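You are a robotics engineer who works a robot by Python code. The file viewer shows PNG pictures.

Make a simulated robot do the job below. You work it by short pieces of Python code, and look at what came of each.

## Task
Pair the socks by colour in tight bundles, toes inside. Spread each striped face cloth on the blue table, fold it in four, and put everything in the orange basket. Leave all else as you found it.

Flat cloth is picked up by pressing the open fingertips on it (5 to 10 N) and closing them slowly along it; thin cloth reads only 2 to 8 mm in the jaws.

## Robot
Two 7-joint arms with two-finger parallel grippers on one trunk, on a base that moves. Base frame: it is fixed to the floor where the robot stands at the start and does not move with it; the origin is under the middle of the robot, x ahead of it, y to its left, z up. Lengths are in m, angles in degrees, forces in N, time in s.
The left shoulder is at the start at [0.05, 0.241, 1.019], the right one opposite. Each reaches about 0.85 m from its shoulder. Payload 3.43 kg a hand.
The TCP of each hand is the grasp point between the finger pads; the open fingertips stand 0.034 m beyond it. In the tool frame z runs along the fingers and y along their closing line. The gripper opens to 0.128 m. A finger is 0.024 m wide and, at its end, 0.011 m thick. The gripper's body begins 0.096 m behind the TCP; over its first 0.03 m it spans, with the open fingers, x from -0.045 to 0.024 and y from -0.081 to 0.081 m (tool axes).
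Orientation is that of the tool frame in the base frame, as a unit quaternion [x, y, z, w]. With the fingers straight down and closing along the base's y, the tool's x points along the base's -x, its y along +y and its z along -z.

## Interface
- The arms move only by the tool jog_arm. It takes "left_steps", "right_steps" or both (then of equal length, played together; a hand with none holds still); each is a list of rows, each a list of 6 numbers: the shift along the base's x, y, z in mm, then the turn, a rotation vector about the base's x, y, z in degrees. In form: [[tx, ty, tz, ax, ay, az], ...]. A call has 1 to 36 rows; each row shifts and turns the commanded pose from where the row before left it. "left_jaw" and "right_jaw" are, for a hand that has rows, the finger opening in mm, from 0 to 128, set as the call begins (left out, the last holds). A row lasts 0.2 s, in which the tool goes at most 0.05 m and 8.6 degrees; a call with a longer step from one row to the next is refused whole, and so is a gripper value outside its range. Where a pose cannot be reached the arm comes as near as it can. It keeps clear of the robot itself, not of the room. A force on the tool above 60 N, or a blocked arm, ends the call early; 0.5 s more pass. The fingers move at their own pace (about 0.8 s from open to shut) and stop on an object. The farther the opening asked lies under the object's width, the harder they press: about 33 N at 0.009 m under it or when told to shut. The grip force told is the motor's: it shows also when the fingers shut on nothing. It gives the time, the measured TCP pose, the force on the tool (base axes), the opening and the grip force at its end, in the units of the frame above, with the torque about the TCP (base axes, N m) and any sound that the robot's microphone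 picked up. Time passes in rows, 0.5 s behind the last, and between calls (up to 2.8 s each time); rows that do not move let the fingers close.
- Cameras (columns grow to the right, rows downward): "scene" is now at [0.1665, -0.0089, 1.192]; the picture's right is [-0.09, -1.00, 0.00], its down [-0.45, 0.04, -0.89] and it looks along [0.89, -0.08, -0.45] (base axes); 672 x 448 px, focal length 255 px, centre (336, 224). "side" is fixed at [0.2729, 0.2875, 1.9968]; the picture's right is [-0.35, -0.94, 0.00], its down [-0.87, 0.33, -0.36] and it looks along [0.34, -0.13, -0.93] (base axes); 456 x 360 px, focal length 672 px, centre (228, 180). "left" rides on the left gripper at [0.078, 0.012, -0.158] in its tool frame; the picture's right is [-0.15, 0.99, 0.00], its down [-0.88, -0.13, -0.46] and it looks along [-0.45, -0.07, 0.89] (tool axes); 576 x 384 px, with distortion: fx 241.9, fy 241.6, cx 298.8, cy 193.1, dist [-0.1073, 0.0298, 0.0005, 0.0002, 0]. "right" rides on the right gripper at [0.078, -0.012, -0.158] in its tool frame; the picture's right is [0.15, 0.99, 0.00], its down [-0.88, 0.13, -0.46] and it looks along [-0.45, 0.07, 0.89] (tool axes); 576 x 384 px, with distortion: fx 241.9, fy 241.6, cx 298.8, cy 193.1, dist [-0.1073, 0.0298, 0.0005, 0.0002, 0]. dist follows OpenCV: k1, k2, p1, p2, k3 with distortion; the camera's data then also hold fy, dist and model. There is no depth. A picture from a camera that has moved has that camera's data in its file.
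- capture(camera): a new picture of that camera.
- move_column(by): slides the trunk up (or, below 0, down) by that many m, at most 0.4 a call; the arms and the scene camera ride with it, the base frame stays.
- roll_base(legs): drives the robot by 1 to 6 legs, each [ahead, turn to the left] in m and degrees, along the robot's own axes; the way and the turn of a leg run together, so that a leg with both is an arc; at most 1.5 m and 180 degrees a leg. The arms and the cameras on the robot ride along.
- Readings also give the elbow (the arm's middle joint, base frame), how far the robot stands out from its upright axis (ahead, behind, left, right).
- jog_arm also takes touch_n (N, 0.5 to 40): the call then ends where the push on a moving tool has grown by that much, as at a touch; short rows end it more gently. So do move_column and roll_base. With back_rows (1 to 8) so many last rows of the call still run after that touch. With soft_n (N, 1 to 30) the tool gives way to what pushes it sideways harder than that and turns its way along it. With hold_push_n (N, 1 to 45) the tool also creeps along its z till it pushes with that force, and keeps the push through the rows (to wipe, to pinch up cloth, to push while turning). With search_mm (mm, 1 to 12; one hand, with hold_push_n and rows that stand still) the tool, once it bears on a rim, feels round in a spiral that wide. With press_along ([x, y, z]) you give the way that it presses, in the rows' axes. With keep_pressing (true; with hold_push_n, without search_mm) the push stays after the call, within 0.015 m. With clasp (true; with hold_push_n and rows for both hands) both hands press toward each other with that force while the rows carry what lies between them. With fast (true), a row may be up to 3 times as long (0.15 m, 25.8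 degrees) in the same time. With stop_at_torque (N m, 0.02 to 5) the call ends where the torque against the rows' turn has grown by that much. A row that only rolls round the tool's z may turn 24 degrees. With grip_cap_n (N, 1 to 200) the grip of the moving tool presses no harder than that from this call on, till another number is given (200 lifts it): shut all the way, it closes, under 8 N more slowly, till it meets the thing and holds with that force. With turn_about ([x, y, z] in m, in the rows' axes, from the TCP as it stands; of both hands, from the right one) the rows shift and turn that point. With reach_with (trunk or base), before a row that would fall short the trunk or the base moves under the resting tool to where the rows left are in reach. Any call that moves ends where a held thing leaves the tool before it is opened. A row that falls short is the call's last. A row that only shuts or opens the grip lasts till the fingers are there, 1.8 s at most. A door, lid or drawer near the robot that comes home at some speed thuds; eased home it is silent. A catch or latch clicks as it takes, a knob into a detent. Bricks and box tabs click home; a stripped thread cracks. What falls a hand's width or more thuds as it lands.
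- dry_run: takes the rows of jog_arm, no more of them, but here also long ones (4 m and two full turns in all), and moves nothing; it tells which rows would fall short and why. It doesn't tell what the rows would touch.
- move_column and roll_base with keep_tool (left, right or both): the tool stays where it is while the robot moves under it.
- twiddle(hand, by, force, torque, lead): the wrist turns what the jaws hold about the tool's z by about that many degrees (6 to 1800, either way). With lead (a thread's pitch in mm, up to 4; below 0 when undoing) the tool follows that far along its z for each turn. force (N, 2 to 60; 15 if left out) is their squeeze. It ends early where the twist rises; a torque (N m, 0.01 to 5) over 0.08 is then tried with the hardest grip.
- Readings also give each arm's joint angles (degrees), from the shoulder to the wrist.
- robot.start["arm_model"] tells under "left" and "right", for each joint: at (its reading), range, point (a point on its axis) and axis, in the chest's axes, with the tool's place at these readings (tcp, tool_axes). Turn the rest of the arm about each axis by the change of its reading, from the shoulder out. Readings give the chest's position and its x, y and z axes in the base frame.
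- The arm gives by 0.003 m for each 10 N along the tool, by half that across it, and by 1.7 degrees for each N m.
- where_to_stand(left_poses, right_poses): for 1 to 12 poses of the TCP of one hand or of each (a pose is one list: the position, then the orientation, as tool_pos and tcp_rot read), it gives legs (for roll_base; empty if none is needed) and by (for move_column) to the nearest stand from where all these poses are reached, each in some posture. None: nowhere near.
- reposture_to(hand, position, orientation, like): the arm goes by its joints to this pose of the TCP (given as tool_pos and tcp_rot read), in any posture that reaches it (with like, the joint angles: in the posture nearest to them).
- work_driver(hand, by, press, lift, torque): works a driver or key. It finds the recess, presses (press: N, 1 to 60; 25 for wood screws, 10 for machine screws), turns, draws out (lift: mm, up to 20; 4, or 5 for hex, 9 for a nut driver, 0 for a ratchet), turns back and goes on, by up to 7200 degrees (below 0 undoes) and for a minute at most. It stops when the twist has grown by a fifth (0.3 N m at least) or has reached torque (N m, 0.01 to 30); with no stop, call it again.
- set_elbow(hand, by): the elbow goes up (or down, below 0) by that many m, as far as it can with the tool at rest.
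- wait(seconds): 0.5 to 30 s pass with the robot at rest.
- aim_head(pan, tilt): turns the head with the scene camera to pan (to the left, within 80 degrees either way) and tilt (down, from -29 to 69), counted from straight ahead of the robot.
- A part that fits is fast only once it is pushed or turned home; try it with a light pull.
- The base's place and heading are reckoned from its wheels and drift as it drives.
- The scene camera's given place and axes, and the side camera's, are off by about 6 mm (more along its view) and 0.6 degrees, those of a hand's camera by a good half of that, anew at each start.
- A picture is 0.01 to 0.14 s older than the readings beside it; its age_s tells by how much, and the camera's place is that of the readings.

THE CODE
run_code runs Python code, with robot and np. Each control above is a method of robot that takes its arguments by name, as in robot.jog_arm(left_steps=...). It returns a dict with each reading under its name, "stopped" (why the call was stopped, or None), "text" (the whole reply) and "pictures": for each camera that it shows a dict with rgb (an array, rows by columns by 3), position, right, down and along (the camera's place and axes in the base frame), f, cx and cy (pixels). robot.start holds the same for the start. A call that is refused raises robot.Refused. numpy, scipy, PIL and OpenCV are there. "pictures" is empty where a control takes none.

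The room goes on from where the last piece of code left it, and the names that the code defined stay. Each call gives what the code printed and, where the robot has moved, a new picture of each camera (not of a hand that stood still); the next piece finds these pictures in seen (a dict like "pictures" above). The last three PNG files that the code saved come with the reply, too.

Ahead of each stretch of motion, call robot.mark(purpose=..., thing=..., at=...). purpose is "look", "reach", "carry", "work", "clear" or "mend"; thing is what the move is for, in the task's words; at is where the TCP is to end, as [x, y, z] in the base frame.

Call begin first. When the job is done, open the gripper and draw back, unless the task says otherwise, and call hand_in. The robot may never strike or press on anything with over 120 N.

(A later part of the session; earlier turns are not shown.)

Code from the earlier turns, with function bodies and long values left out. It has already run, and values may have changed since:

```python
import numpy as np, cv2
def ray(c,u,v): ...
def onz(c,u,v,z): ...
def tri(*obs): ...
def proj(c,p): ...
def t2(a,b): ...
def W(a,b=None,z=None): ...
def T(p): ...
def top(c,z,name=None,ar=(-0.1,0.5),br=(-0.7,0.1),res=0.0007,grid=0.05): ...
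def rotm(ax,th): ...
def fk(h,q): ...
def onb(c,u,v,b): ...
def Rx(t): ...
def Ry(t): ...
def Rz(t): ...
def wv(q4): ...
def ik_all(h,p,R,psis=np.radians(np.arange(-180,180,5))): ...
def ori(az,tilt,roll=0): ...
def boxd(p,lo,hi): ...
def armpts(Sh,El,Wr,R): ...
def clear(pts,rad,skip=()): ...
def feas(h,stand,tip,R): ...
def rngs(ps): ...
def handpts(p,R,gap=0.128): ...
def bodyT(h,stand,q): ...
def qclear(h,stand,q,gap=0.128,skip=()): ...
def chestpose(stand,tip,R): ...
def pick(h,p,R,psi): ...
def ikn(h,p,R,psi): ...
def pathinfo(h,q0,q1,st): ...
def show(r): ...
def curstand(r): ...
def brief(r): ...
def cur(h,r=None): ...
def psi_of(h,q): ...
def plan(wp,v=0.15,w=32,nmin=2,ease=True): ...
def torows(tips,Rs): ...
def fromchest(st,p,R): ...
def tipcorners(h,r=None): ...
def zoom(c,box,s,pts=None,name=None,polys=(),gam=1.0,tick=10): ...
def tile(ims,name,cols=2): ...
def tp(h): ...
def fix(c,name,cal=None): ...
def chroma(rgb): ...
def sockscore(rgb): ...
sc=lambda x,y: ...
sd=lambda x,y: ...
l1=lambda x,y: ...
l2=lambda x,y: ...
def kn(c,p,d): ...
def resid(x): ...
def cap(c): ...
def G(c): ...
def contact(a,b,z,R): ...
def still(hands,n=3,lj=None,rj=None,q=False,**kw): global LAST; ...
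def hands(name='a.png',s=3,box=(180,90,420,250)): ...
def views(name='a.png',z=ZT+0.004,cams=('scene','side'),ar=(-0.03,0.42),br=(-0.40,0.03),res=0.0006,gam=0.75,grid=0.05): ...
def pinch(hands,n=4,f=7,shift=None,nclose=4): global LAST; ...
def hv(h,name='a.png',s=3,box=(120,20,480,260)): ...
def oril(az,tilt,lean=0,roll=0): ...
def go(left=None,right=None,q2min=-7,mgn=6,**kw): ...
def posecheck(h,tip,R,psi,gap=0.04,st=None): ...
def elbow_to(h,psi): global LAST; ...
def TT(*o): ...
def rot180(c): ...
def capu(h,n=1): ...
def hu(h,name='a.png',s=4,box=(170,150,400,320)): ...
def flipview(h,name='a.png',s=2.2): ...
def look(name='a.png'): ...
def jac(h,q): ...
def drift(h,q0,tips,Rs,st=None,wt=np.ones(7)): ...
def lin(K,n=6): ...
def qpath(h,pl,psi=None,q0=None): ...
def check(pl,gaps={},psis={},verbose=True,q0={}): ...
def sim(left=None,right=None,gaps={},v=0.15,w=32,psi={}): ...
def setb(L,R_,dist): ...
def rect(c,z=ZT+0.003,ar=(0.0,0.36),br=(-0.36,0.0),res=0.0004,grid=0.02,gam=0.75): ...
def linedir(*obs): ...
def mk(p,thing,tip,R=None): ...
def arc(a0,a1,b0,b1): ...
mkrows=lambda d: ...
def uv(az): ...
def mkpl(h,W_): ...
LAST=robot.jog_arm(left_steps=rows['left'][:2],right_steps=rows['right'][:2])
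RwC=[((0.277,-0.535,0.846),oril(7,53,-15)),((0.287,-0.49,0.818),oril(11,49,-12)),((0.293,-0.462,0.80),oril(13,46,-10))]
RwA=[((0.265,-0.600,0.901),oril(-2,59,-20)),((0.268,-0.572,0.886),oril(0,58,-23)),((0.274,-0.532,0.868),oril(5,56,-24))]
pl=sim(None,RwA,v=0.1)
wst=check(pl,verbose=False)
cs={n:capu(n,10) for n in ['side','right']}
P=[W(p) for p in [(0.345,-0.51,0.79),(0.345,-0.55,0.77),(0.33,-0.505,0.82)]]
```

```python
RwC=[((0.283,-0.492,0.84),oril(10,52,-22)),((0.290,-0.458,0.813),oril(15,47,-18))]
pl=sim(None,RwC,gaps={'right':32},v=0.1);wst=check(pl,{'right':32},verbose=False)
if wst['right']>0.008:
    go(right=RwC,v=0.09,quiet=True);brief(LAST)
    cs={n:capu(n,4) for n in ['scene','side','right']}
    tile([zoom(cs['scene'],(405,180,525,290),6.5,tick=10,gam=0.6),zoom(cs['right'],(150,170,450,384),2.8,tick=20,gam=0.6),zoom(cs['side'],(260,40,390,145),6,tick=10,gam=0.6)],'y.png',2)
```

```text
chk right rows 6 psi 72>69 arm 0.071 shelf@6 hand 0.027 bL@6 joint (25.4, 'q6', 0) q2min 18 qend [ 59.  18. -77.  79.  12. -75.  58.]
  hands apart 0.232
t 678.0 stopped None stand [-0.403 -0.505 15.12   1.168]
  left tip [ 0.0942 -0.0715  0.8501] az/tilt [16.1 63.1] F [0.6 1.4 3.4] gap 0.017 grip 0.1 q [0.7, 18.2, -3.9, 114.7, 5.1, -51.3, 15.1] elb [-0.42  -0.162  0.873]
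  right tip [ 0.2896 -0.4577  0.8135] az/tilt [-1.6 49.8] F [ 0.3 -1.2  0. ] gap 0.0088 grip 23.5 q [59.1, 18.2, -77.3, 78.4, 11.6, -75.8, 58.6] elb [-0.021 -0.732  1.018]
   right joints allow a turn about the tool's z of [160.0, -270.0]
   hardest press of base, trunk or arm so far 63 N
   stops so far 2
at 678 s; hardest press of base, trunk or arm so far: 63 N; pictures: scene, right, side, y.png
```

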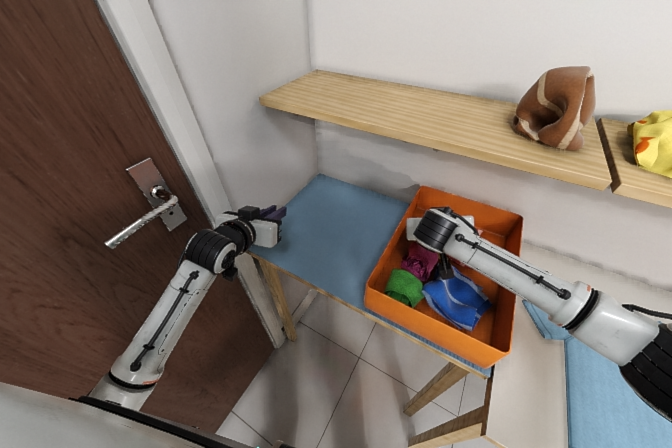

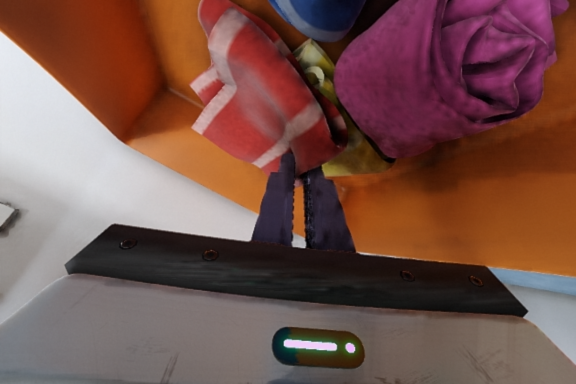

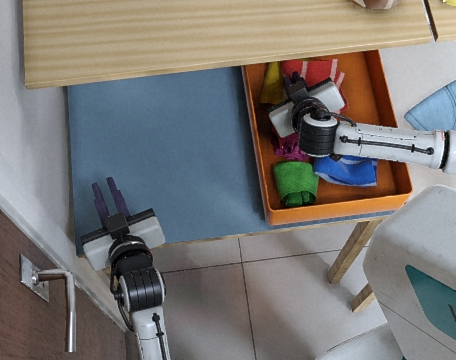

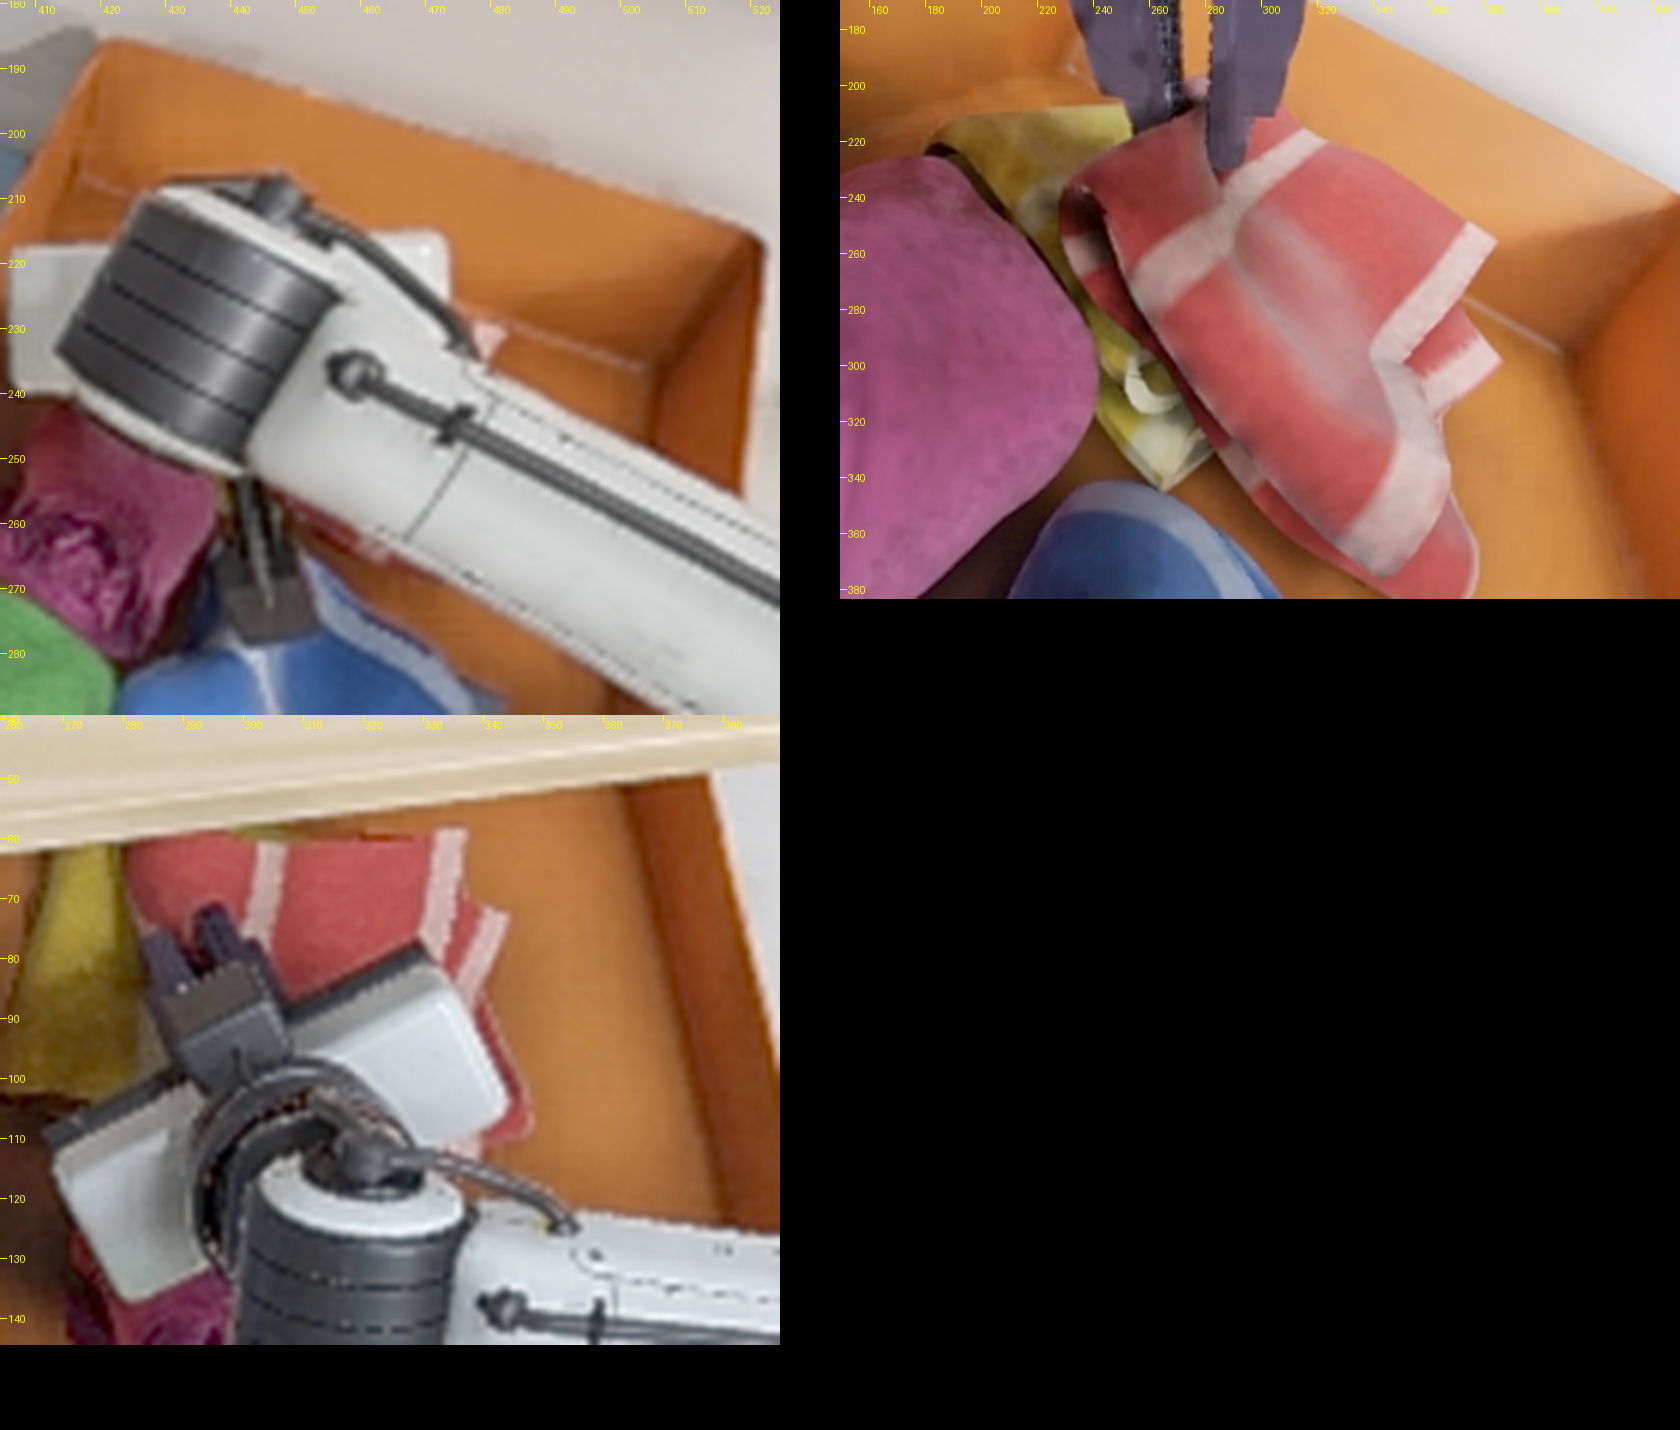

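```python
Rw=[((0.283,-0.455,0.838),oril(15,48,-16)),((0.235,-0.45,0.895),oril(16,56,-8)),((0.165,-0.44,0.975),ori(18,68)),((0.133,-0.43,1.025),ori(18,76))]
pl=sim(None,Rw,gaps={'right':32},v=0.16);wst=check(pl,{'right':32},verbose=False)
if wst['right']>0.008:
    mk('clear','red face cloth',*Rw[-1])
    still(['right'],2,rj=32,q=True)
    go(right=Rw[:3],v=0.15,quiet=True);brief(LAST)
    cs={n:capu(n,4) for n in ['scene','side','right']}
    tile([zoom(cs['scene'],(405,180,525,290),6.5,tick=10,gam=0.6),zoom(cs['right'],(150,230,450,384),2.8,tick=20,gam=0.6),zoom(cs['side'],(250,40,380,145),6,tick=10,gam=0.6)],'y.png',2)
```

```text
chk right rows 10 psi 69>65 arm 0.062 shelf@2 hand 0.026 bL@0 joint (12.7, 'q4', 10) q2min 18 qend [ 56.  28. -76. 131. -12. -97.  75.]
  hands apart 0.224
t 682.0 stopped None stand [-0.403 -0.506 15.12   1.169]
  left tip [ 0.0942 -0.0715  0.8501] az/tilt [16.1 63.1] F [1.  3.  2.4] gap 0.017 grip 0.0 q [0.6, 18.1, -3.9, 114.5, 5.1, -51.1, 15.1] elb [-0.42  -0.162  0.874]
  right tip [ 0.1656 -0.4392  0.9748] az/tilt [18.1 67.8] F [ 1.7  1.5 -2.4] gap 0.0316 grip 0.0 q [54.5, 31.9, -73.3, 125.1, -3.5, -88.4, 74.8] elb [-0.036 -0.809  1.015]
   right joints allow a turn about the tool's z of [150.0, -320.0]
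   hardest press of base, trunk or arm so far 63 N
   stops so far 2
at 682 s; hardest press of base, trunk or arm so far: 63 N; pictures: scene, right, side, y.png
```

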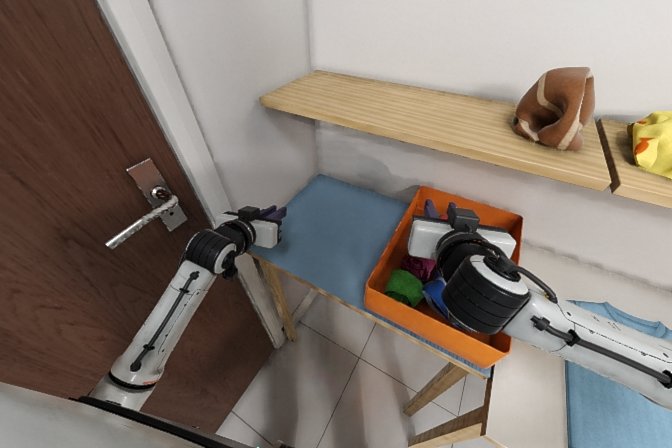

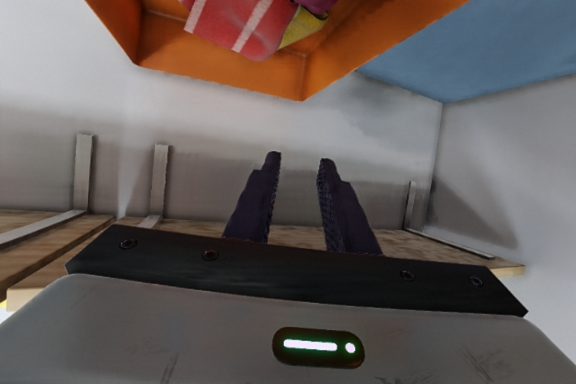

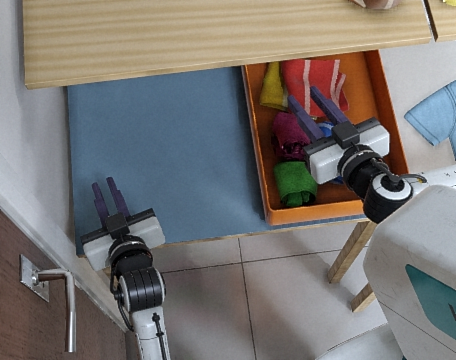

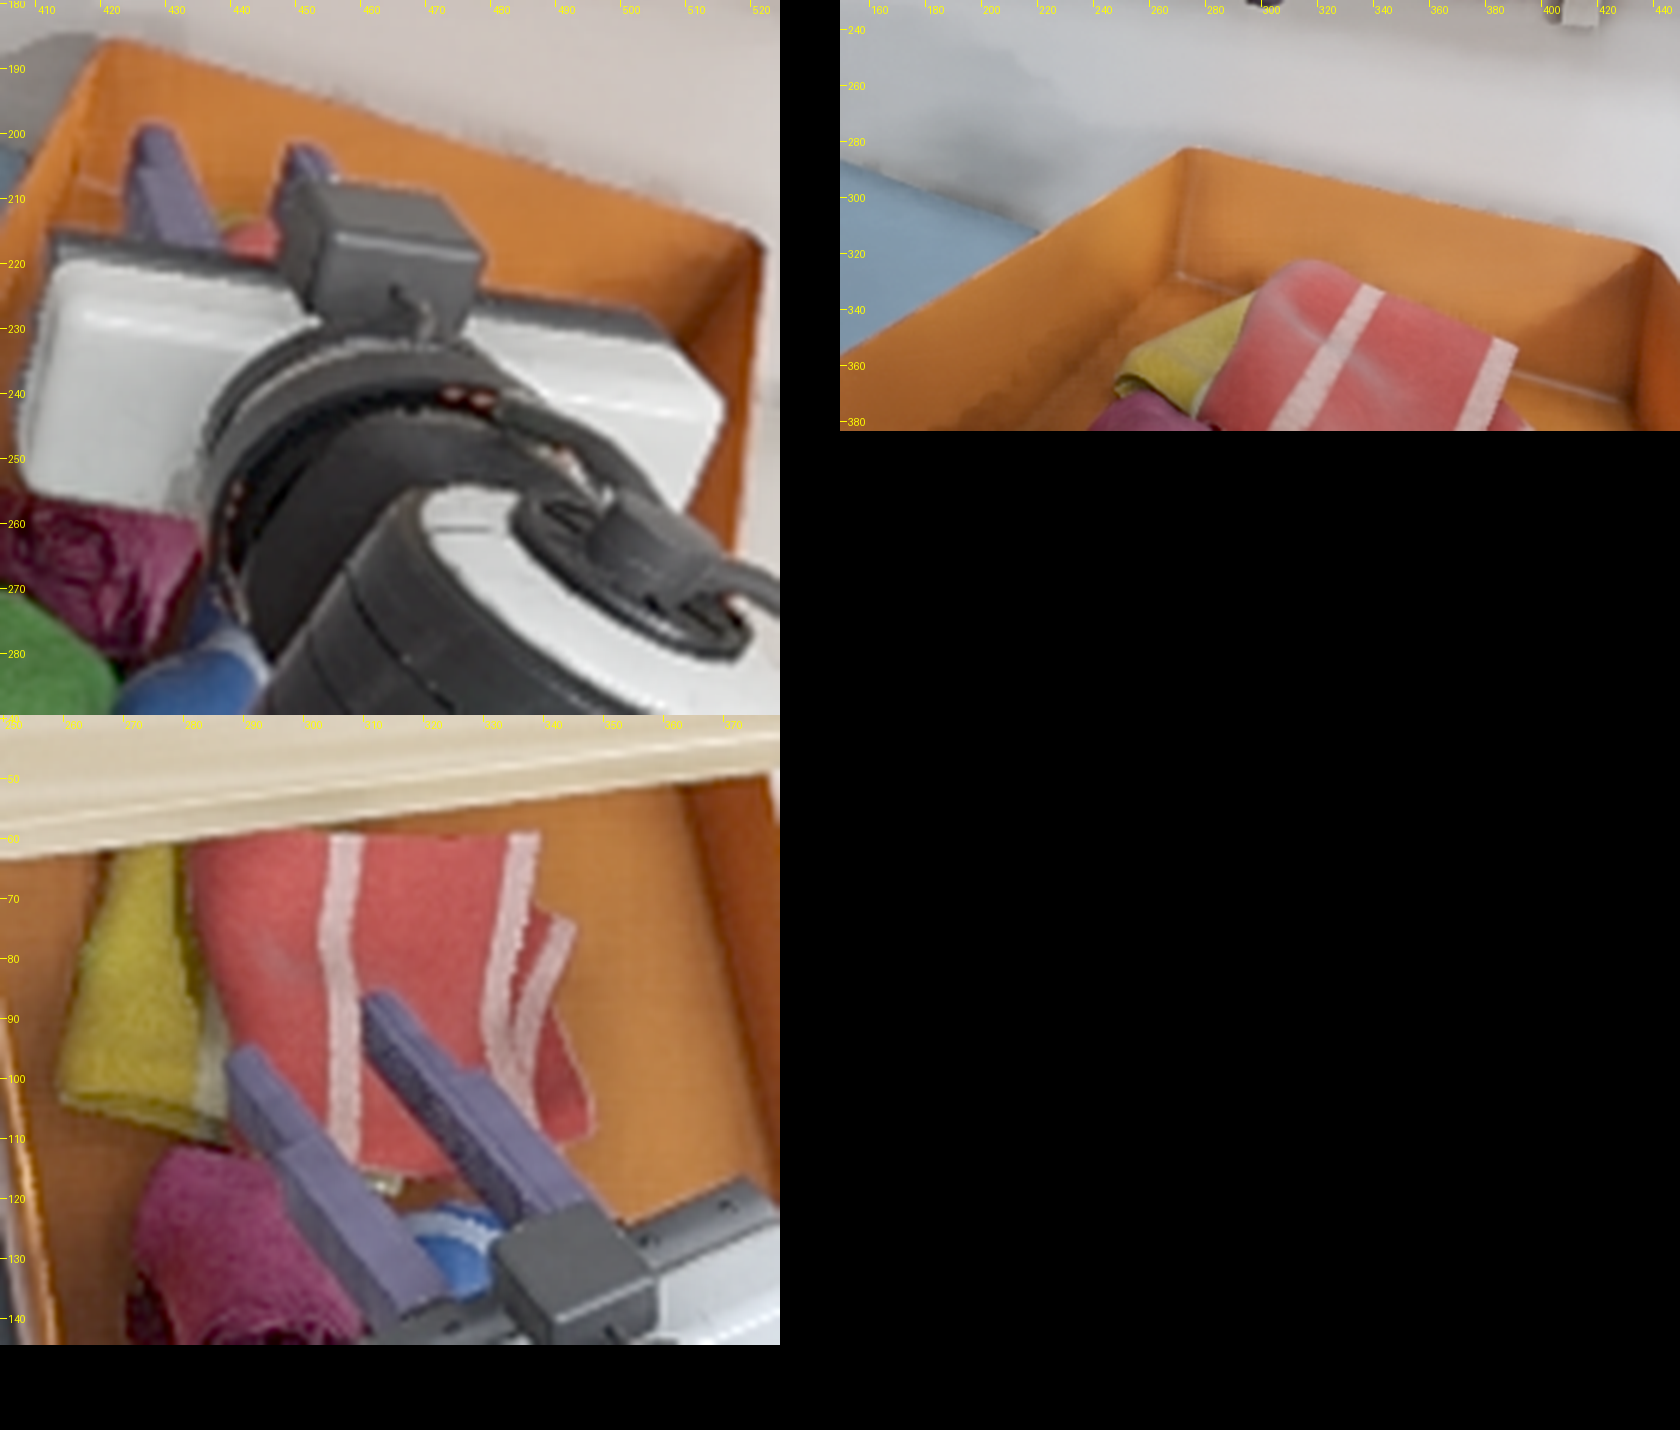

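```python
cs={n:capu(n,8) for n in ['scene','side']}
tile([zoom(cs['scene'],(500,50,615,165),8,tick=10,gam=0.7),zoom(cs['side'],(350,0,420,30),11,tick=10,gam=0.7)],'y.png',2)
for u,v in [(515,122),(545,148),(580,149),(585,125),(530,135)]: print((u,v),T(onz(cs['scene'],u,v,1.10)).round(3))
for u,v in [(370,7),(383,9),(398,4)]: print((u,v),T(onz(cs['side'],u,v,1.105)).round(3))
```

```text
(515, 122) [ 0.312 -0.506  1.1  ]
(545, 148) [ 0.231 -0.555  1.1  ]
(580, 149) [ 0.255 -0.604  1.1  ]
(585, 125) [ 0.362 -0.618  1.1  ]
(530, 135) [ 0.269 -0.533  1.1  ]
(370, 7) [ 0.242 -0.548  1.105]
(383, 9) [ 0.236 -0.568  1.105]
(398, 4) [ 0.242 -0.594  1.105]
at 682 s; hardest press of base, trunk or arm so far: 63 N; pictures: y.png
```

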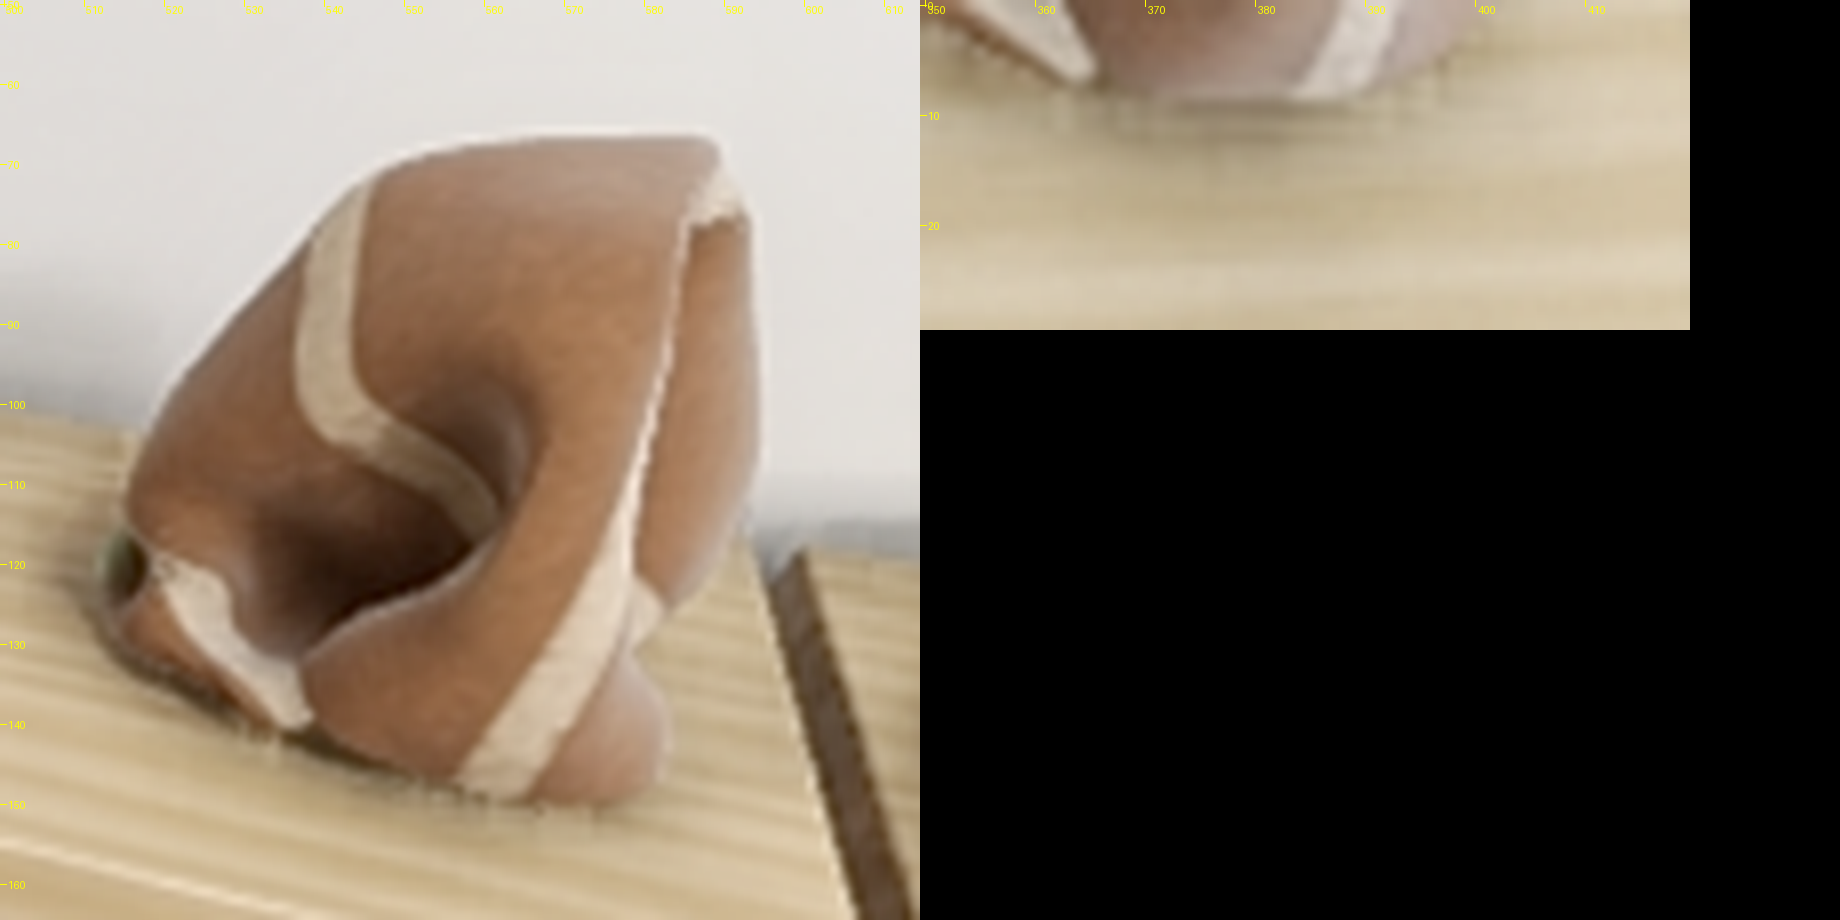

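```python
Rw=[((0.135,-0.435,1.03),ori(18,76)),((0.135,-0.45,1.135),ori(20,84)),((0.205,-0.535,1.215),ori(14,74))]
Rw2=[((0.27,-0.56,1.21),ori(14,62)),((0.315,-0.565,1.172),ori(14,56))]
sim(None,Rw,gaps={'right':62},v=0.18);sim(None,Rw+Rw2,gaps={'right':62},v=0.18);go(right=Rw,rj=62,v=0.18,dry=True);
```

```text
chk right rows 10 psi 65>61 arm 0.100 shelf@7 hand 0.023 shelf@4 joint (5.5, 'q4', 6) q2min 29 qend [ 75.  39. -45. 128.  27. -99.  57.]
  hands apart 0.225
  chk right rows 14 psi 65>55 arm 0.096 shelf@14 hand 0.024 shelf@4 joint (5.4, 'q4', 6) q2min 29 qend [ 79.  37. -44.  97.  41. -90.  39.]
  hands apart 0.225
  chk right rows 10 psi 65>61 arm 0.100 shelf@7 hand 0.023 shelf@4 joint (5.5, 'q4', 6) q2min 29 qend [ 75.  39. -45. 128.  27. -99.  57.]
  hands apart 0.225
  dry: every row is in reach
at 682 s; hardest press of base, trunk or arm so far: 63 N; pictures: scene, side
```

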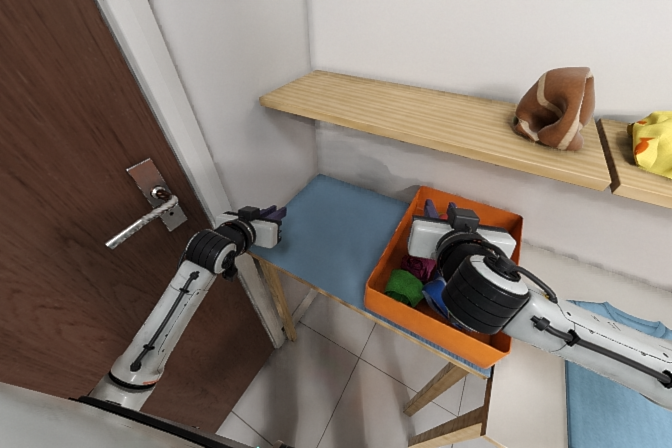

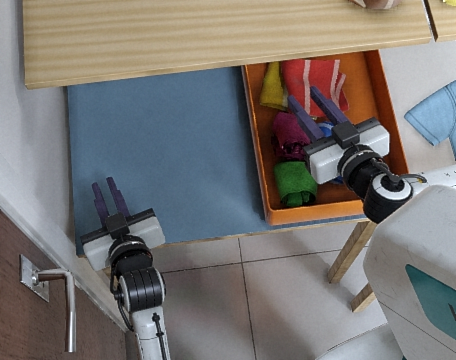

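```python
Rw=[((0.135,-0.425,1.03),ori(18,76)),((0.135,-0.415,1.135),ori(20,82)),((0.175,-0.45,1.195),ori(18,76)),((0.222,-0.515,1.222),ori(14,70))]
pl=sim(None,Rw,gaps={'right':62},v=0.18)
mk('reach','brown face cloth',(0.315,-0.565,1.172),ori(14,56))
go(right=Rw,rj=62,v=0.18,quiet=True);brief(LAST)
cs={n:capu(n,4) for n in ['scene','side','right']}
tile([zoom(cs['scene'],(440,40,640,200),4.5,tick=10,gam=0.7),zoom(cs['right'],(230,160,450,340),4.2,tick=10,gam=0.7),zoom(cs['side'],(240,40,410,215),4.5,tick=10,gam=0.7)],'y.png',2)
```

```text
chk right rows 11 psi 65>58 arm 0.089 shelf@8 hand 0.023 shelf@4 joint (11.4, 'q4', 5) q2min 23 qend [  77.   33.  -44.  120.   28. -101.   52.]
  hands apart 0.220
t 684.6 stopped None stand [-0.403 -0.506 15.126  1.168]
  left tip [ 0.0941 -0.0713  0.8501] az/tilt [16.1 63.1] F [1.7 3.1 3.1] gap 0.017 grip 0.0 q [0.7, 18.2, -3.9, 114.6, 5.1, -51.3, 15.1] elb [-0.42  -0.162  0.873]
  right tip [ 0.222  -0.5153  1.2217] az/tilt [13.6 70.2] F [-1.2  4.1 -1.5] gap 0.0615 grip 0.1 q [77.2, 32.6, -44.2, 120.2, 27.6, -101.0, 52.4] elb [ 0.004 -0.806  1.122]
   right joints allow a turn about the tool's z of [170.0, -280.0]
   hardest press of base, trunk or arm so far 63 N
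   stops so far 2
at 685 s; hardest press of base, trunk or arm so far: 63 N; pictures: scene, right, side, y.png
```

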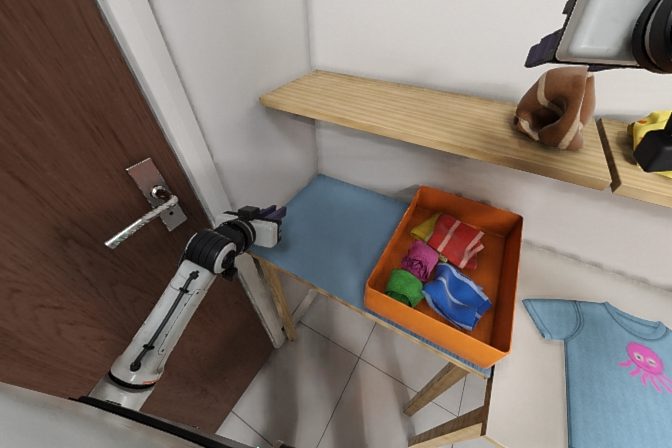

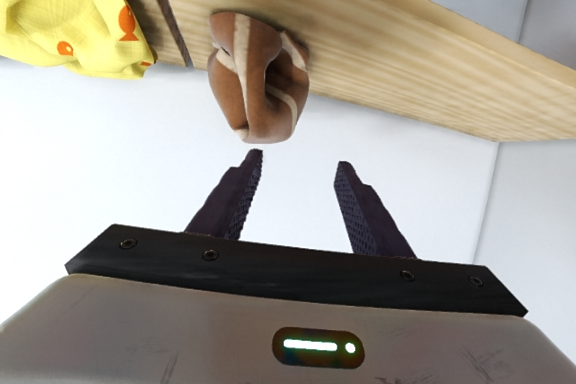

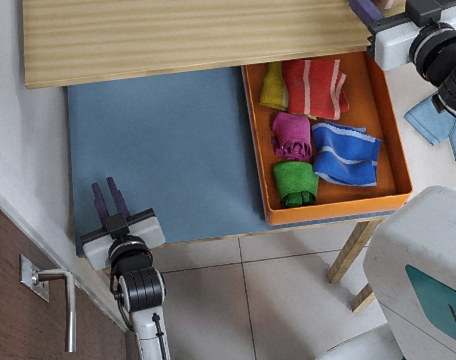

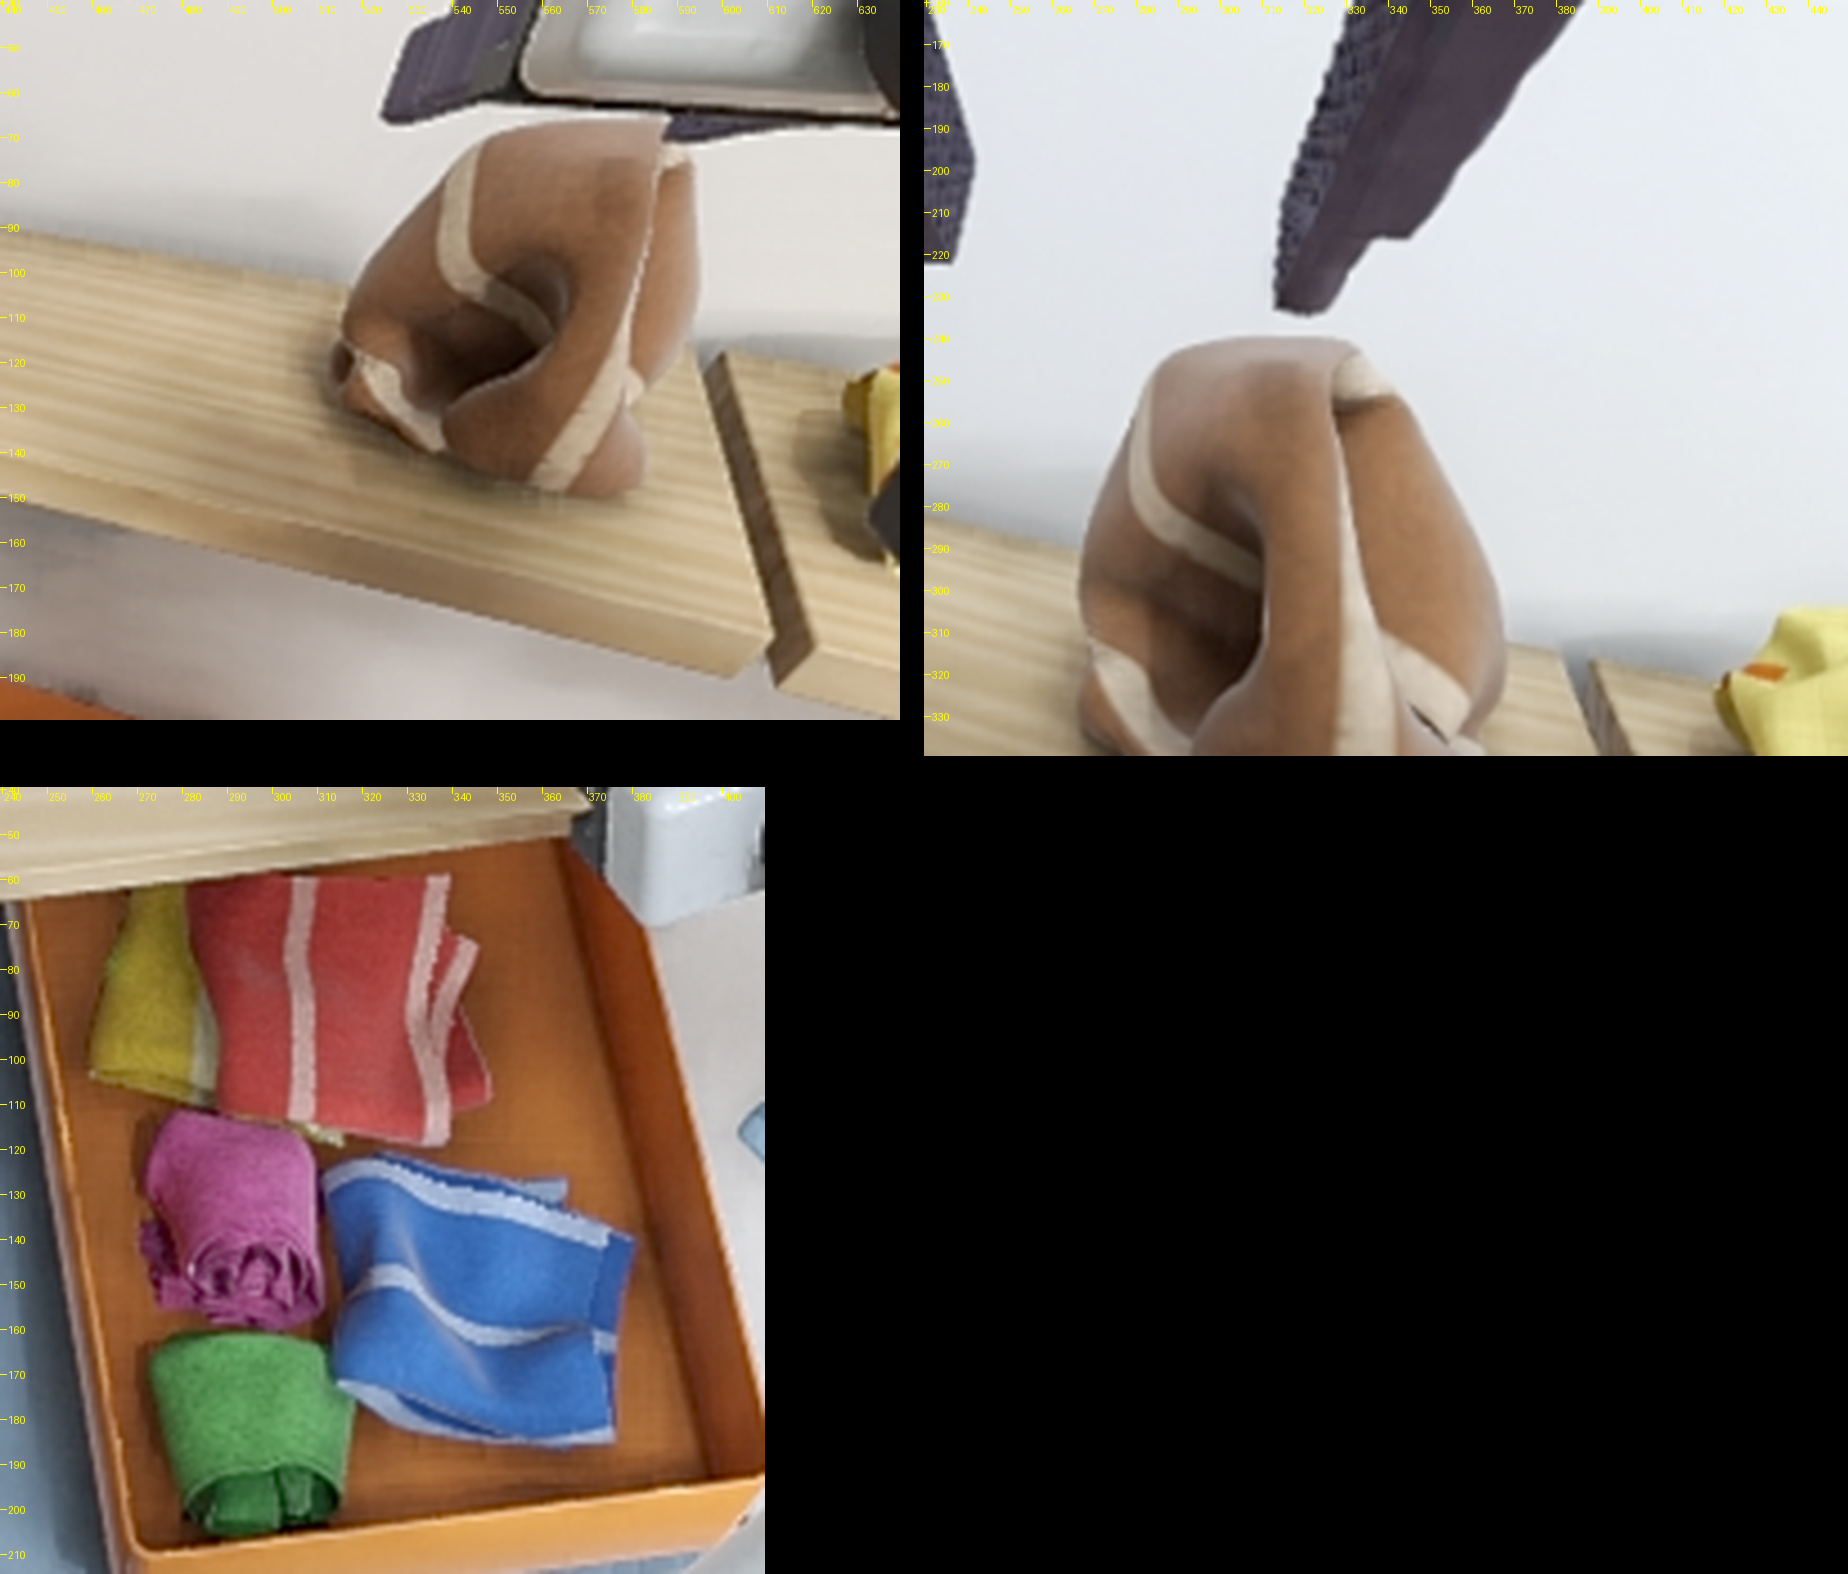

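```python
S,Rr=cs['scene'],cs['right']
for s,r in [((589,75),(335,250)),((587,67),(331,242)),((544,74),(284,250)),((568,67),(310,240)),((541,100),(284,281)),((585,78),(327,255)),((519,119),(270,312)),((579,122),(338,311))]:
    print(s,TT((S,*s),(Rr,*r)))
```

```text
(589, 75) (array([ 0.2814, -0.5626,  1.194 ]), [0.0009, 0.0009])
(587, 67) (array([ 0.2928, -0.557 ,  1.2008]), [0.0009, 0.0009])
(544, 74) (array([ 0.2862, -0.5091,  1.1857]), [0.0002, 0.0002])
(568, 67) (array([ 0.2892, -0.5347,  1.1993]), [0.0014, 0.0014])
(541, 100) (array([ 0.259 , -0.5196,  1.1586]), [0.0008, 0.0008])
(585, 78) (array([ 0.2687, -0.5569,  1.1908]), [0.001, 0.001])
(519, 119) (array([ 0.2757, -0.506 ,  1.1196]), [0.0009, 0.0009])
(579, 122) (array([ 0.2282, -0.5732,  1.1497]), [0.0025, 0.0025])
at 685 s; hardest press of base, trunk or arm so far: 63 N; pictures: none, as the robot has not moved
```

```python
RR=ori(14,56);pR=np.array([0.299,-0.538,1.172])
Rw=[(pR-0.055*RR[:,2]+np.array([0,0.003,0.008]),ori(14,61)),(pR,RR)]
pl=sim(None,Rw,gaps={'right':86},v=0.1)
mk('reach','brown face cloth',pR,RR)
go(right=Rw,rj=86,v=0.08,quiet=True)
c1=capu('right',2)
still(['right'],7,rj=0)
cs={n:capu(n,3) for n in ['scene','right']}
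tile([zoom(c1,(180,160,400,384),3.5,tick=20,gam=0.7),zoom(cs['right'],(180,160,400,384),3.5,tick=20,gam=0.7)],'y.png',2)
```

```text
chk right rows 7 psi 58>53 arm 0.090 shelf@7 hand 0.069 shelf@7 joint (13.9, 'q6', 0) q2min 32 qend [ 78.  32. -42.  99.  37. -94.  41.]
  hands apart 0.415
t 690.8 stopped None stand [-0.403 -0.505 15.12   1.168]
  left tip [ 0.0942 -0.0714  0.85  ] az/tilt [16.1 63.1] F [1.6 3.1 3. ] gap 0.017 grip 0.0 q [0.7, 18.2, -3.9, 114.6, 5.1, -51.3, 15.1] elb [-0.42  -0.162  0.873]
  right tip [ 0.2988 -0.5379  1.1717] az/tilt [14.2 55.9] F [-0.2 -0.7 -1.1] gap 0.0112 grip 20.5 q [77.2, 32.1, -41.6, 99.2, 37.2, -94.4, 40.2] elb [ 0.005 -0.803  1.123]
   right joints allow a turn about the tool's z of [180.0, -230.0]
   hardest press of base, trunk or arm so far 63 N
   stops so far 2
at 691 s; hardest press of base, trunk or arm so far: 63 N; pictures: scene, right, side, y.png
```

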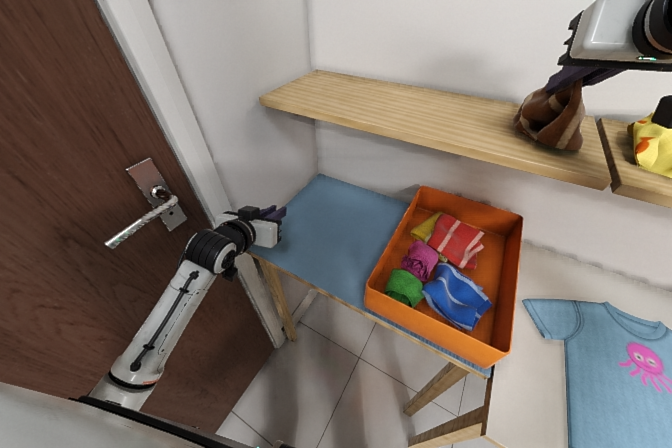

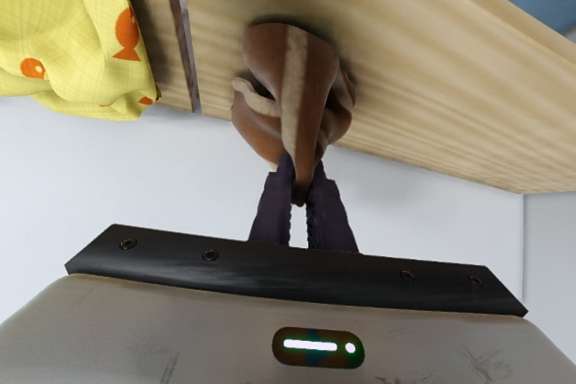

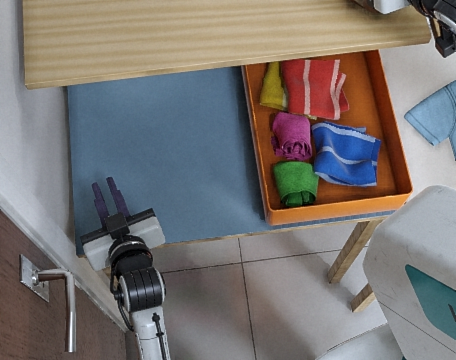

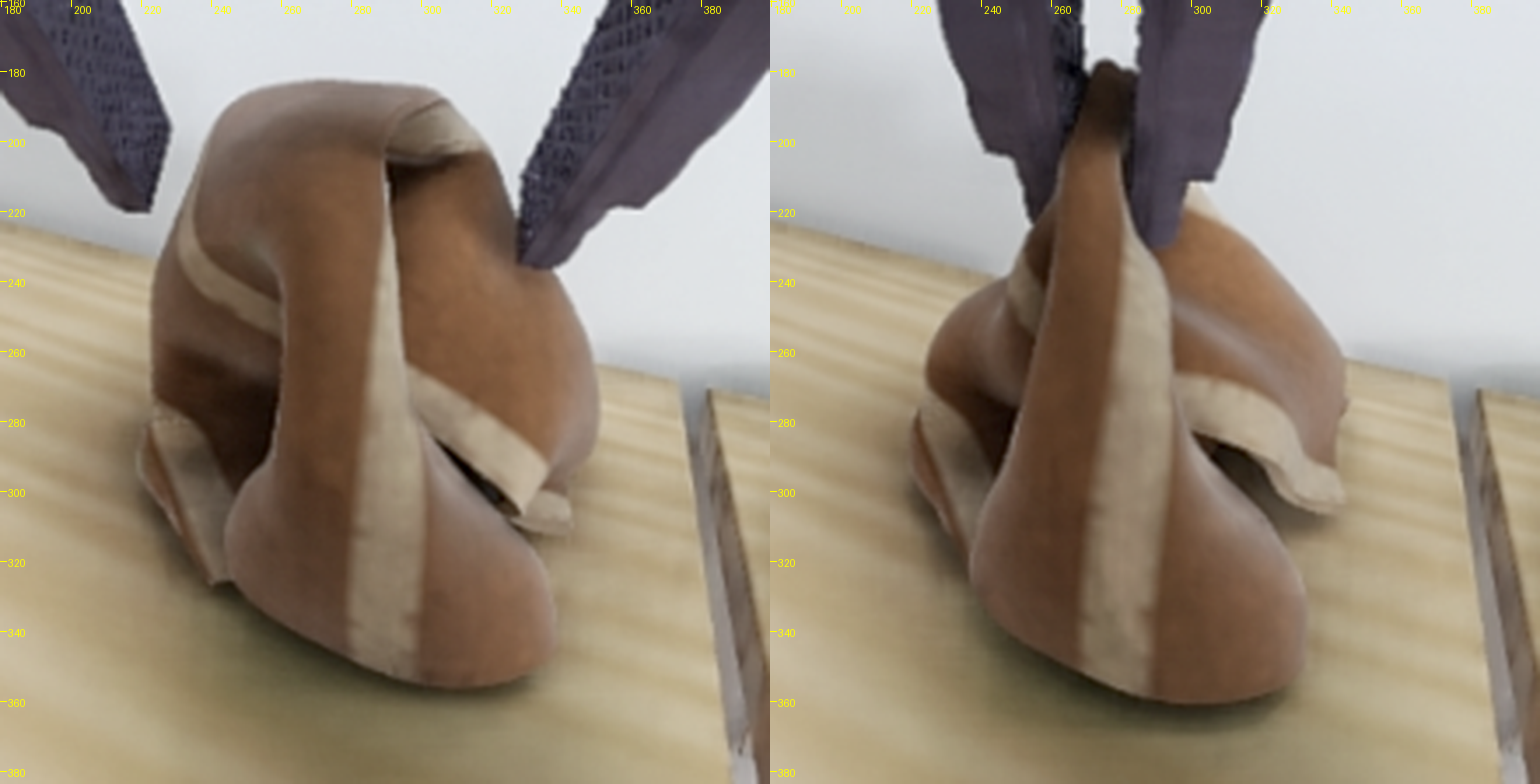

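```python
Rw=[((0.285,-0.525,1.24),ori(15,66)),((0.215,-0.44,1.29),ori(20,79)),((0.118,-0.34,1.265),ori(27,85)),((0.10,-0.30,1.16),ori(32,80)),((0.115,-0.28,1.06),ori(36,72))]
pl=sim(None,Rw,v=0.18);wst=check(pl,verbose=False)
if wst['right']>0.015:
    mk('carry','brown face cloth',*Rw[-1])
    go(right=Rw,v=0.18,quiet=True,hold=1);brief(LAST)
    cs={n:capu(n,4) for n in ['scene','side','right','left']}
    tile([zoom(cs['scene'],(280,120,440,280),5,tick=10,gam=0.7),zoom(cs['right'],(150,170,420,384),3.3,tick=20,gam=0.7),zoom(cs['side'],(160,70,300,200),6,tick=10,gam=0.7),zoom(cs['left'],(300,0,576,260),3,tick=20,gam=0.7)],'y.png',2)
```

```text
chk right rows 17 psi 52>64 arm 0.086 shelf@8 hand 0.047 shelf@17 joint (14.3, 'q6', 9) q2min 9 qend [ 65.  13. -72. 116.   5. -83.  66.]
  hands apart 0.162
t 695.4 stopped None stand [-0.403 -0.505 15.12   1.168]
  left tip [ 0.0943 -0.0717  0.8499] az/tilt [16.1 63.1] F [-0.2  1.8  2.6] gap 0.017 grip 0.0 q [0.7, 18.1, -3.9, 114.7, 5.1, -51.3, 15.1] elb [-0.419 -0.161  0.873]
  right tip [ 0.115  -0.2801  1.0611] az/tilt [36.  72.1] F [-0.   2.7 -2.2] gap 0.0109 grip 18.8 q [65.6, 13.2, -72.4, 116.3, 4.8, -83.2, 66.6] elb [-0.007 -0.703  1.047]
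   right joints allow a turn about the tool's z of [130.0, -250.0]
   hardest press of base, trunk or arm so far 63 N
   stops so far 2
at 696 s; hardest press of base, trunk or arm so far: 63 N; pictures: scene, right, side, y.png
```

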